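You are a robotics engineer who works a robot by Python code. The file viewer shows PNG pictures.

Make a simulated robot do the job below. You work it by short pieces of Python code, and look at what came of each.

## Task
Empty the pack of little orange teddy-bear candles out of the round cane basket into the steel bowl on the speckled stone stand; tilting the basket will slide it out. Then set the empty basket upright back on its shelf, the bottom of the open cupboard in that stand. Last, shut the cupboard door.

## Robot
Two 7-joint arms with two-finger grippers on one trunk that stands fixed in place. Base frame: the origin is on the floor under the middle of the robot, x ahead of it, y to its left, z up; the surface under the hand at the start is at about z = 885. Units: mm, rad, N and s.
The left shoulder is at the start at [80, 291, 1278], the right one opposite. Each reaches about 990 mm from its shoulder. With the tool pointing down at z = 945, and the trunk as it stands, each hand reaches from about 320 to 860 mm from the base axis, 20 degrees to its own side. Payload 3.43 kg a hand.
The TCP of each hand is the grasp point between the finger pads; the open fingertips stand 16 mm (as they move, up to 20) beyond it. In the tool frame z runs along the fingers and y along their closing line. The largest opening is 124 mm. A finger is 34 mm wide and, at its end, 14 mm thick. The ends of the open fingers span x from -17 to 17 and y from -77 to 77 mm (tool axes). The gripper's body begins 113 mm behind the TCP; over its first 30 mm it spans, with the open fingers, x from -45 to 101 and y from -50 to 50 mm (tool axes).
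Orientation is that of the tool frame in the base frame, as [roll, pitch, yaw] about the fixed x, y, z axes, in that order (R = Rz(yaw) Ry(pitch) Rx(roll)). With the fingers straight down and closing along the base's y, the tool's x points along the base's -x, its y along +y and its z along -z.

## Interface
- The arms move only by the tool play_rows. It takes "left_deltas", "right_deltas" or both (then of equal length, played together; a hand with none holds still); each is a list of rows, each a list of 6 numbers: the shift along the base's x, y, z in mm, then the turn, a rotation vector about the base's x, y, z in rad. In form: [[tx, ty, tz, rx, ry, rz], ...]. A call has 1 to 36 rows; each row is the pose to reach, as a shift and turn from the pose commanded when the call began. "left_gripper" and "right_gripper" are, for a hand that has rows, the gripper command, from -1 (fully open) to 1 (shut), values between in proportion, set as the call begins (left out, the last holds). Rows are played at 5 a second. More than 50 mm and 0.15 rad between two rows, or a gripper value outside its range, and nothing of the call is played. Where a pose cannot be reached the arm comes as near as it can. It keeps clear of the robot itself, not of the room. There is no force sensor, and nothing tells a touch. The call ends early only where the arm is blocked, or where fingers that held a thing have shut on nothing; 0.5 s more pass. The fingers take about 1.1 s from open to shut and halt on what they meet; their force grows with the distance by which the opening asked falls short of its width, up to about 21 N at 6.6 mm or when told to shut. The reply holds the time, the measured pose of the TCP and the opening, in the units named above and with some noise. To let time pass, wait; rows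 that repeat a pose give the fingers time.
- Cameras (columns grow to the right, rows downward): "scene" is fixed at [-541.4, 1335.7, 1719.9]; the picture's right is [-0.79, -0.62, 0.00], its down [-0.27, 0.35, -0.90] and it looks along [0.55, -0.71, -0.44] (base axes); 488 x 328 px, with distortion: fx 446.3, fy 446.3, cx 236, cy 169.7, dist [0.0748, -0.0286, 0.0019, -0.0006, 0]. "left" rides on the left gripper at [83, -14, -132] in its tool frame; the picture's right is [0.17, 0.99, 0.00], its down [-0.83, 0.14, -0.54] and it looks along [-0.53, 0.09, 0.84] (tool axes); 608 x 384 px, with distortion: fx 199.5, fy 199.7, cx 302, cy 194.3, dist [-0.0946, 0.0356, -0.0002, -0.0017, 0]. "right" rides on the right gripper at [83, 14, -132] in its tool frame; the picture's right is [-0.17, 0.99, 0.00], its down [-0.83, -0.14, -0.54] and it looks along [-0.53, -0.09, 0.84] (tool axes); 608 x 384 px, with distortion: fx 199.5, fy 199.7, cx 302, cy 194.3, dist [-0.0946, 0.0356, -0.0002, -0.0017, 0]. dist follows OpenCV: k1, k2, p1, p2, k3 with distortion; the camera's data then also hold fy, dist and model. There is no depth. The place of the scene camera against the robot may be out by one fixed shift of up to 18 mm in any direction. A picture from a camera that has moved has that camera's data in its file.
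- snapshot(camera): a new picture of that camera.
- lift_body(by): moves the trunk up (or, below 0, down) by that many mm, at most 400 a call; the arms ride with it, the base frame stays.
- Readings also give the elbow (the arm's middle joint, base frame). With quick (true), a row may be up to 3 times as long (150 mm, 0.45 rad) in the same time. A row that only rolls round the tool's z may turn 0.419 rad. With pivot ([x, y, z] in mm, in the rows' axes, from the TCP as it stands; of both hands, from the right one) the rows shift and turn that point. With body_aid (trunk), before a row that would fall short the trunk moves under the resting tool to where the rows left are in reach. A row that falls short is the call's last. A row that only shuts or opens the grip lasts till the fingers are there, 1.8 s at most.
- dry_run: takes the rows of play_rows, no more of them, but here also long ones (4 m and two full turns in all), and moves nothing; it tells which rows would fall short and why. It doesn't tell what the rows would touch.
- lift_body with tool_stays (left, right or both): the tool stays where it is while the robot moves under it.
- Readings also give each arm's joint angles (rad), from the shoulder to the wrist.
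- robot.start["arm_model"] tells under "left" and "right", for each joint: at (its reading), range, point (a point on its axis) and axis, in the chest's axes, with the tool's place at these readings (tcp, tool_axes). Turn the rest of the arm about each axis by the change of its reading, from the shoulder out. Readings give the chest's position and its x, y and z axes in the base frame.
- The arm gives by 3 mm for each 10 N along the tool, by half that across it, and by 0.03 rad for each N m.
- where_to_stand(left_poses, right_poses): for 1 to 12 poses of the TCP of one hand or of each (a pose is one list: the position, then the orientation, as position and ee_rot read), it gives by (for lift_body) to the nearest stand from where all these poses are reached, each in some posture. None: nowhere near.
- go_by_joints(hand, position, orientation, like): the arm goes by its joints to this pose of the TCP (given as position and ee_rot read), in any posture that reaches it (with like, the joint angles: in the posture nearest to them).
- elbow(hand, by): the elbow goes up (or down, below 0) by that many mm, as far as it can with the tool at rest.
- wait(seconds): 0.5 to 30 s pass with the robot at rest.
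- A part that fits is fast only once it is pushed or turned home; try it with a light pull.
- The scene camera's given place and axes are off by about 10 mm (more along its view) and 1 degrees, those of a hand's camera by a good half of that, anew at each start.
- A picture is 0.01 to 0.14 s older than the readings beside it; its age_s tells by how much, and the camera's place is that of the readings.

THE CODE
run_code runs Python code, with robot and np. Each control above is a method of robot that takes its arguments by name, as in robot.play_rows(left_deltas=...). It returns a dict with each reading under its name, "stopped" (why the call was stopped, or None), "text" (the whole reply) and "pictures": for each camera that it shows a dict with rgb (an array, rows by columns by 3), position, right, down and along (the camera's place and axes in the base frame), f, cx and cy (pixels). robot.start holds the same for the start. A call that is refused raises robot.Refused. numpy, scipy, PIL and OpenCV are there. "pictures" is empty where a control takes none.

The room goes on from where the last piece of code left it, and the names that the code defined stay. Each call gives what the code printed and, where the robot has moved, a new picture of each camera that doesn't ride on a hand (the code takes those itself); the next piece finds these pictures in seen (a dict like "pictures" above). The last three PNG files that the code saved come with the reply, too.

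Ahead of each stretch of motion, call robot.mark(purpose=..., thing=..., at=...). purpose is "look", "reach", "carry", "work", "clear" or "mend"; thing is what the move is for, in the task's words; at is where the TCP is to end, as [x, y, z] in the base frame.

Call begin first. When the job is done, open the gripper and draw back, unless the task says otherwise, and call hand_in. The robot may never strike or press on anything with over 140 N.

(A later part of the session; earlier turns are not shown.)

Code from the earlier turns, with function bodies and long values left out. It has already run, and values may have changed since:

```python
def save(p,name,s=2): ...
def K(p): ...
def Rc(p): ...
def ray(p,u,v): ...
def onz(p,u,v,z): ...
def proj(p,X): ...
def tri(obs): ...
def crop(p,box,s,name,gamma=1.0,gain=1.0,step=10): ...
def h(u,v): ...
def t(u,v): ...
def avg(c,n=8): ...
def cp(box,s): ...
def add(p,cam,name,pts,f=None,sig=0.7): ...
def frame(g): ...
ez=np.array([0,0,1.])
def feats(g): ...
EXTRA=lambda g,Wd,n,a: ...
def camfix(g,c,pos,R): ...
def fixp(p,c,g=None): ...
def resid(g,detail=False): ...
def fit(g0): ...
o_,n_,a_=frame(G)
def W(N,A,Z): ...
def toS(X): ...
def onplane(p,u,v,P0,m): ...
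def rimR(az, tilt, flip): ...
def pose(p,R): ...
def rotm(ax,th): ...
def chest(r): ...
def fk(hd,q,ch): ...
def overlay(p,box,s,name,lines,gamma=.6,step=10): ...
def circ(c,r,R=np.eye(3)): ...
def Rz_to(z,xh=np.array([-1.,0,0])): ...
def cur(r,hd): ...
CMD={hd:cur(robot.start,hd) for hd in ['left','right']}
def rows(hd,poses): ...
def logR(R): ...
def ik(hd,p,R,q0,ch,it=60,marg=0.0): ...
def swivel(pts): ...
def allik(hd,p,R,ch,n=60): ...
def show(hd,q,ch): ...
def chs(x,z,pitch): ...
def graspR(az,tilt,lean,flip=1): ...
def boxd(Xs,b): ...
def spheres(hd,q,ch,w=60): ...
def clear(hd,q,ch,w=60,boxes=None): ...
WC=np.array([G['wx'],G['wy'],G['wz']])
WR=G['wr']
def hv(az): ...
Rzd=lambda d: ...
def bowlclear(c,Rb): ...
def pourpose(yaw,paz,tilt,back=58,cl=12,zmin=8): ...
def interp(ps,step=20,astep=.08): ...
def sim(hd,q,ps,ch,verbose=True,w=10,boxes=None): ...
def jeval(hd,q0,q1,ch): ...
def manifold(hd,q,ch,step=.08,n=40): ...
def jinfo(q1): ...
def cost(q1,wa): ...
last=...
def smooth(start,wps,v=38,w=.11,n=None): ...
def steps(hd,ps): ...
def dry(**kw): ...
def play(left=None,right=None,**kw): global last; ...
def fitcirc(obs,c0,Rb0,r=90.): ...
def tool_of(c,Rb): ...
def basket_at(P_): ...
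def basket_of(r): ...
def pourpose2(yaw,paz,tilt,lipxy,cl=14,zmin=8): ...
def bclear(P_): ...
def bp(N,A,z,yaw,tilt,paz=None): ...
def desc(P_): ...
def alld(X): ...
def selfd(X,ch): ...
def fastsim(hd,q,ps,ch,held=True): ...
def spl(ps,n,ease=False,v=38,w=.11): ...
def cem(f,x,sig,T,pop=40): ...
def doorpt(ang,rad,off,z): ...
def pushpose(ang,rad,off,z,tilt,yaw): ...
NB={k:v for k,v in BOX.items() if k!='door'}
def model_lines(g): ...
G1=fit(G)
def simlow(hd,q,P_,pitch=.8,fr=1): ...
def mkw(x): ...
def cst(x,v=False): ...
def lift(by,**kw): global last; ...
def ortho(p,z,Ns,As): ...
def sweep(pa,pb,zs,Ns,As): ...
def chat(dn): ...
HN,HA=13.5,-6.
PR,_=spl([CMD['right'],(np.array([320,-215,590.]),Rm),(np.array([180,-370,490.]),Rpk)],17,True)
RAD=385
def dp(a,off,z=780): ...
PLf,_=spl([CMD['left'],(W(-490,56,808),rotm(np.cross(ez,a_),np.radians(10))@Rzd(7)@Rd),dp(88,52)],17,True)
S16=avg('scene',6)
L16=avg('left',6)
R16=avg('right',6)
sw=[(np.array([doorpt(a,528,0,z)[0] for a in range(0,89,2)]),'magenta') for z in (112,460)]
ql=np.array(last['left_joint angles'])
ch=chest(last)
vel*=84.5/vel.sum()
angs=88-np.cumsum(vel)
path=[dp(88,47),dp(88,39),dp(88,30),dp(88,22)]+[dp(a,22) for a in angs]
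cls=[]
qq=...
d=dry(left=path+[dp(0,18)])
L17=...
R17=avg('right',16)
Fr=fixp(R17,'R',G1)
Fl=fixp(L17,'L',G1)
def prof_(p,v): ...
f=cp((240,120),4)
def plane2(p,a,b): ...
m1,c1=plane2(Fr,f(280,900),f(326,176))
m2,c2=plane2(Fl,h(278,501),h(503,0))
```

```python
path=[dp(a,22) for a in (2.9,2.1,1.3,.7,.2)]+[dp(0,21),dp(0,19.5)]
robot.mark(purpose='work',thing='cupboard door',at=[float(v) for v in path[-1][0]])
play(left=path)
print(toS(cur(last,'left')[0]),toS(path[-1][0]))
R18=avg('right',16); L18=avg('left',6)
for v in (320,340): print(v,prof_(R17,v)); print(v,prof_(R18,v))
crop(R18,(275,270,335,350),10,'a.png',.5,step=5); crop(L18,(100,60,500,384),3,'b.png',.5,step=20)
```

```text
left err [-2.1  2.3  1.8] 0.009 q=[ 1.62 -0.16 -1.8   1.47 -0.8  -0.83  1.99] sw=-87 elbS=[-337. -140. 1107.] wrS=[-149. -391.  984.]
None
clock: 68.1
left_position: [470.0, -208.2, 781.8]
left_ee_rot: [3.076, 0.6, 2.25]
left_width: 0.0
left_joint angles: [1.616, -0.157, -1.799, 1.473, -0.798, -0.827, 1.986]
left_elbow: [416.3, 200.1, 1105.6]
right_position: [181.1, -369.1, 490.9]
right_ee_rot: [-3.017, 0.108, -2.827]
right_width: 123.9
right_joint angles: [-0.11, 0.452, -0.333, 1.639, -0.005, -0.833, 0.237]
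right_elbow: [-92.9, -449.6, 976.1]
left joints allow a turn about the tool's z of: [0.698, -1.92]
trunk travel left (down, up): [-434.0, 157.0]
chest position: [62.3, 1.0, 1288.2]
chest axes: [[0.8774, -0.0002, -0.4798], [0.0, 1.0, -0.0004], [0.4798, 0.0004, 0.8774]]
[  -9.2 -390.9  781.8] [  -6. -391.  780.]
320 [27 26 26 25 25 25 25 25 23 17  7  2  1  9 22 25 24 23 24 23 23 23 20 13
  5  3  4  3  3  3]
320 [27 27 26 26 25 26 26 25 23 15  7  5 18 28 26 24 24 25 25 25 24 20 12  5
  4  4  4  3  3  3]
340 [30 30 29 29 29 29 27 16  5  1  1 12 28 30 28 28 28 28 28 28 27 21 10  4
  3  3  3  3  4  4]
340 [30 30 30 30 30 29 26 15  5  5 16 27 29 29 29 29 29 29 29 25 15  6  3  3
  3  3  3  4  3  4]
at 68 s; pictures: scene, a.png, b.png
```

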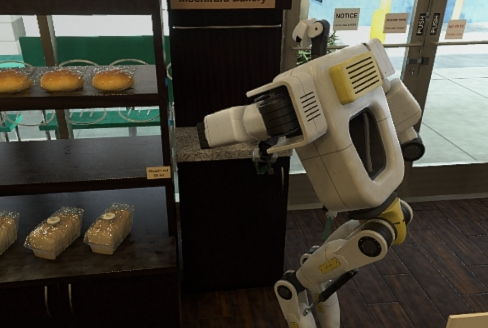

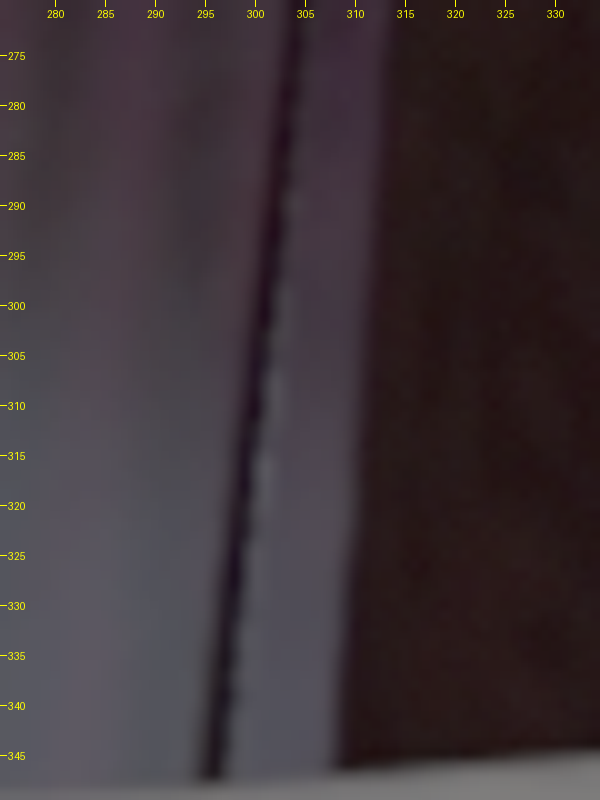

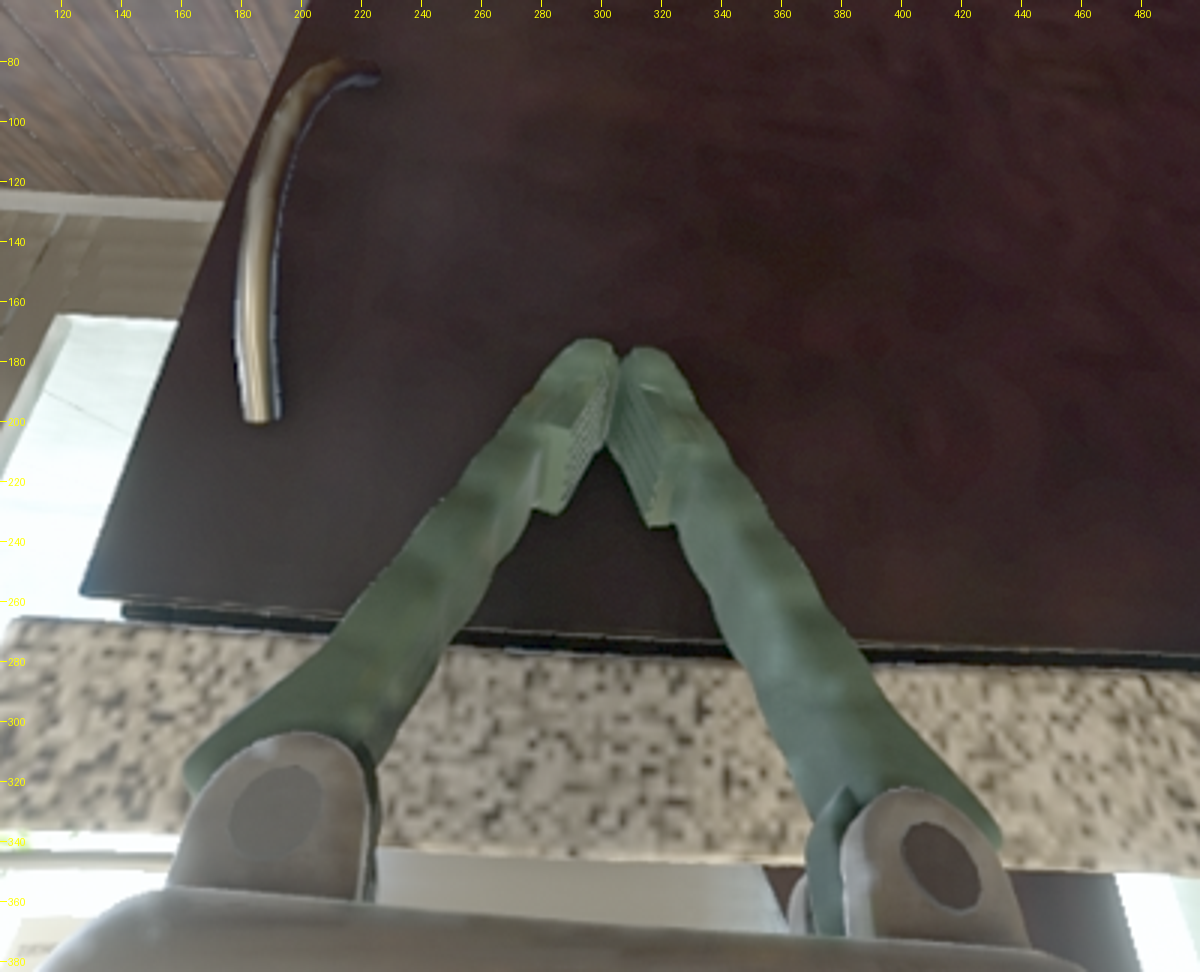

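```python
Pf=(W(-130,-320,850),pushpose(10,RAD,0,0,25,-45)[1])
path=smooth(CMD['left'],[(W(-45,-385,786),CMD['left'][1]),Pf],v=28)
qq=np.array(last['left_joint angles']);cls=[]
for P_ in path: qq,ok=ik('left',*P_,qq,chest(last)); cls.append(clear('left',qq,chest(last),124,NB)[0])
d=dry(left=path); print(d,cls)
if d=='every row is in reach' and min(cls)[0]>15:
    robot.mark(purpose='clear',thing='cupboard door',at=[float(v) for v in Pf[0]])
    play(left=path,left_gripper=-1.0)
    R19=avg('right',12); L19=avg('left',6); S19=avg('scene',8)
    for v in (320,340): print(v,prof_(R19,v))
    crop(S19,(0,0,488,328),3,'a.png',.6,step=40); overlay(fixp(L19,'L',G1),(0,0,608,384),2,'b.png',[(circ(WC,WR),'red')],.55,step=20); crop(R19,(240,120,440,384),3,'c.png',.45,step=20)
```

```text
every row is in reach [(17, 'slab', 'finger'), (28, 'slab', 'finger'), (44, 'slab', 'finger'), (56, 'slab', 'finger'), (70, 'slab', 'finger'), (74, 'rack', 'upper'), (73, 'rack', 'upper'), (74, 'rack', 'upper'), (74, 'rack', 'upper')]
left err [-1.9 -1.2  0.7] 0.004 q=[ 1.76  0.11 -1.66  1.94 -1.23 -0.65  2.46] sw=-92 elbS=[-385.  -45. 1157.] wrS=[-231. -305. 1074.]
None
clock: 70.4
left_position: [432.2, -74.0, 850.7]
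left_ee_rot: [-3.065, 0.427, 2.372]
left_width: 123.8
left_joint angles: [1.763, 0.113, -1.66, 1.936, -1.225, -0.648, 2.456]
left_elbow: [446.6, 302.5, 1155.0]
right_position: [181.3, -369.3, 490.7]
right_ee_rot: [-3.017, 0.108, -2.827]
right_width: 123.9
right_joint angles: [-0.112, 0.452, -0.333, 1.642, -0.005, -0.834, 0.237]
right_elbow: [-98.0, -450.6, 972.6]
left joints allow a turn about the tool's z of: [3.665, -0.524]
trunk travel left (down, up): [-434.0, 157.0]
chest position: [63.0, -0.7, 1287.2]
chest axes: [[0.8766, 0.0, -0.4812], [0.0, 1.0, 0.0], [0.4812, 0.0001, 0.8766]]
320 [26 26 25 25 24 24 24 24 23 16  7  3 15 29 26 23 23 23 24 24 23 19 11  6
  5  5  4  4  3  3]
340 [29 29 29 29 29 29 26 15  4  3 14 25 28 28 28 27 27 27 27 25 15  6  3  3
  4  3  4  4  4  4]
at 70 s; pictures: scene, a.png, b.png, c.png
```

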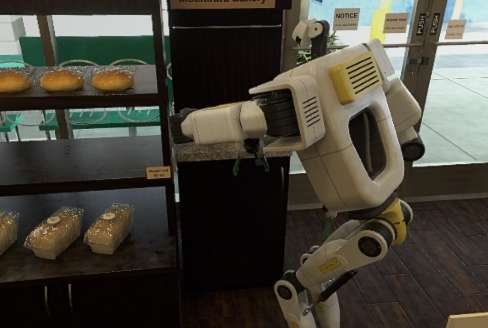

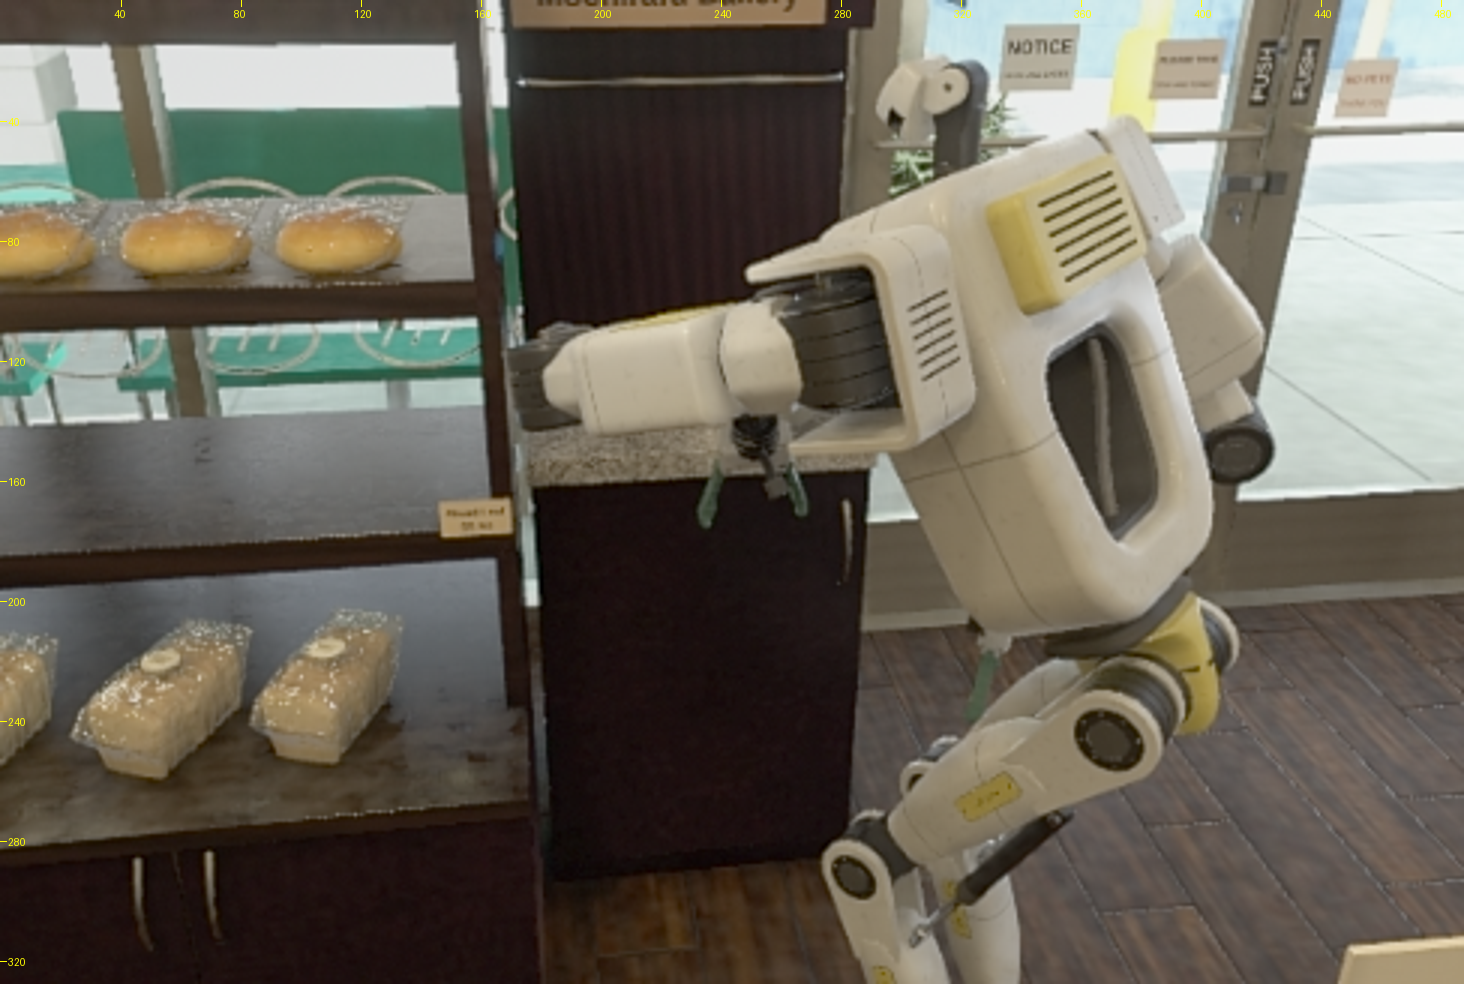

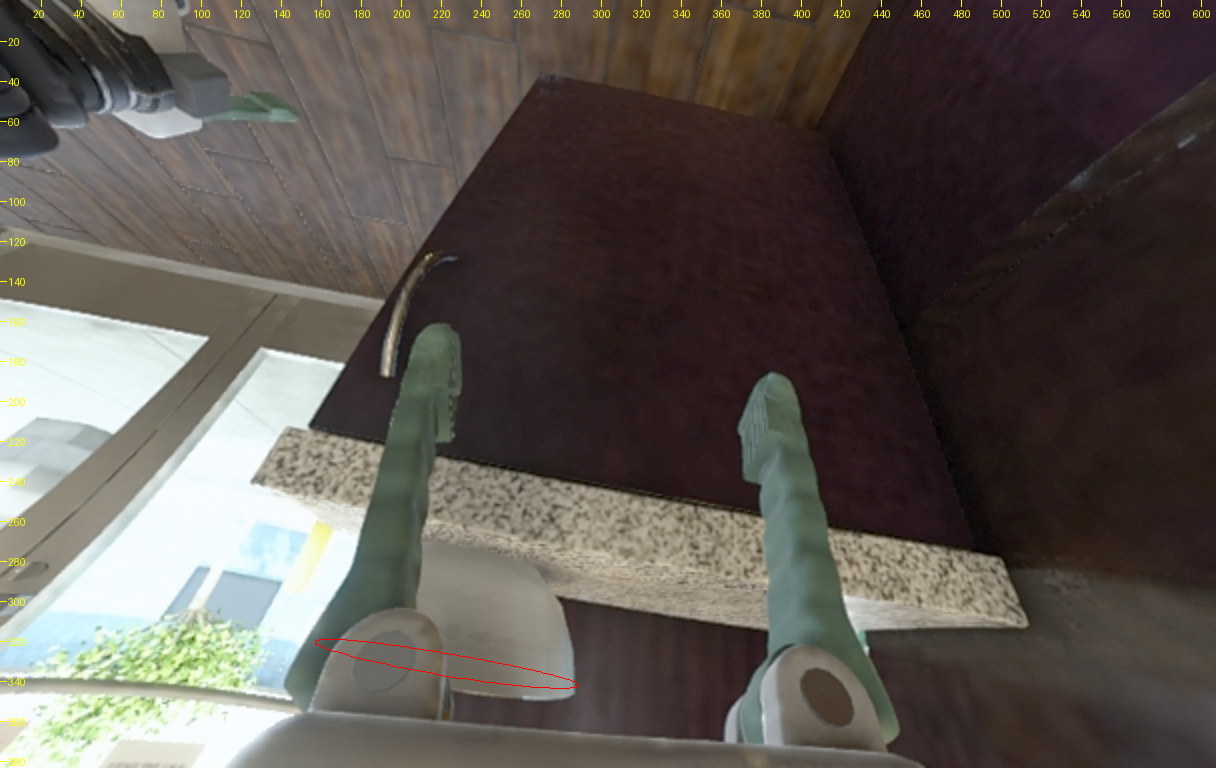

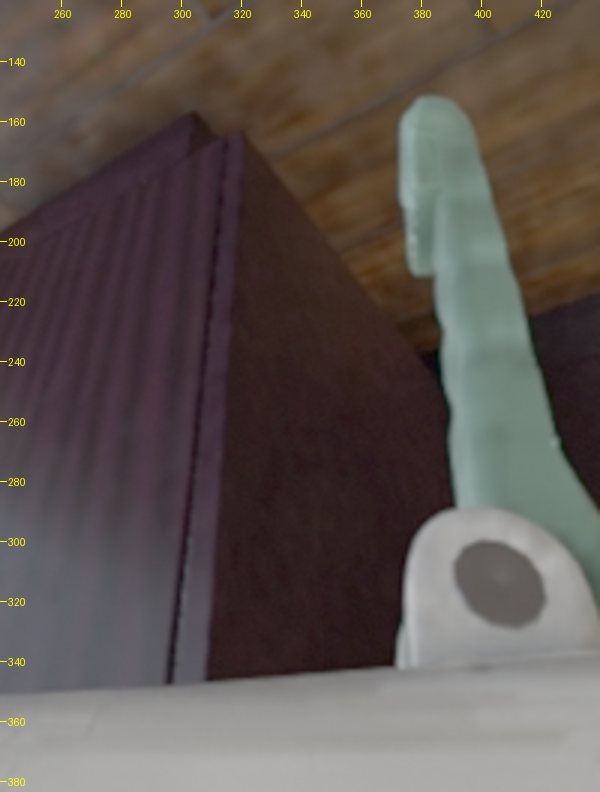

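Request:
hand_in()

```text
Handed in.
```

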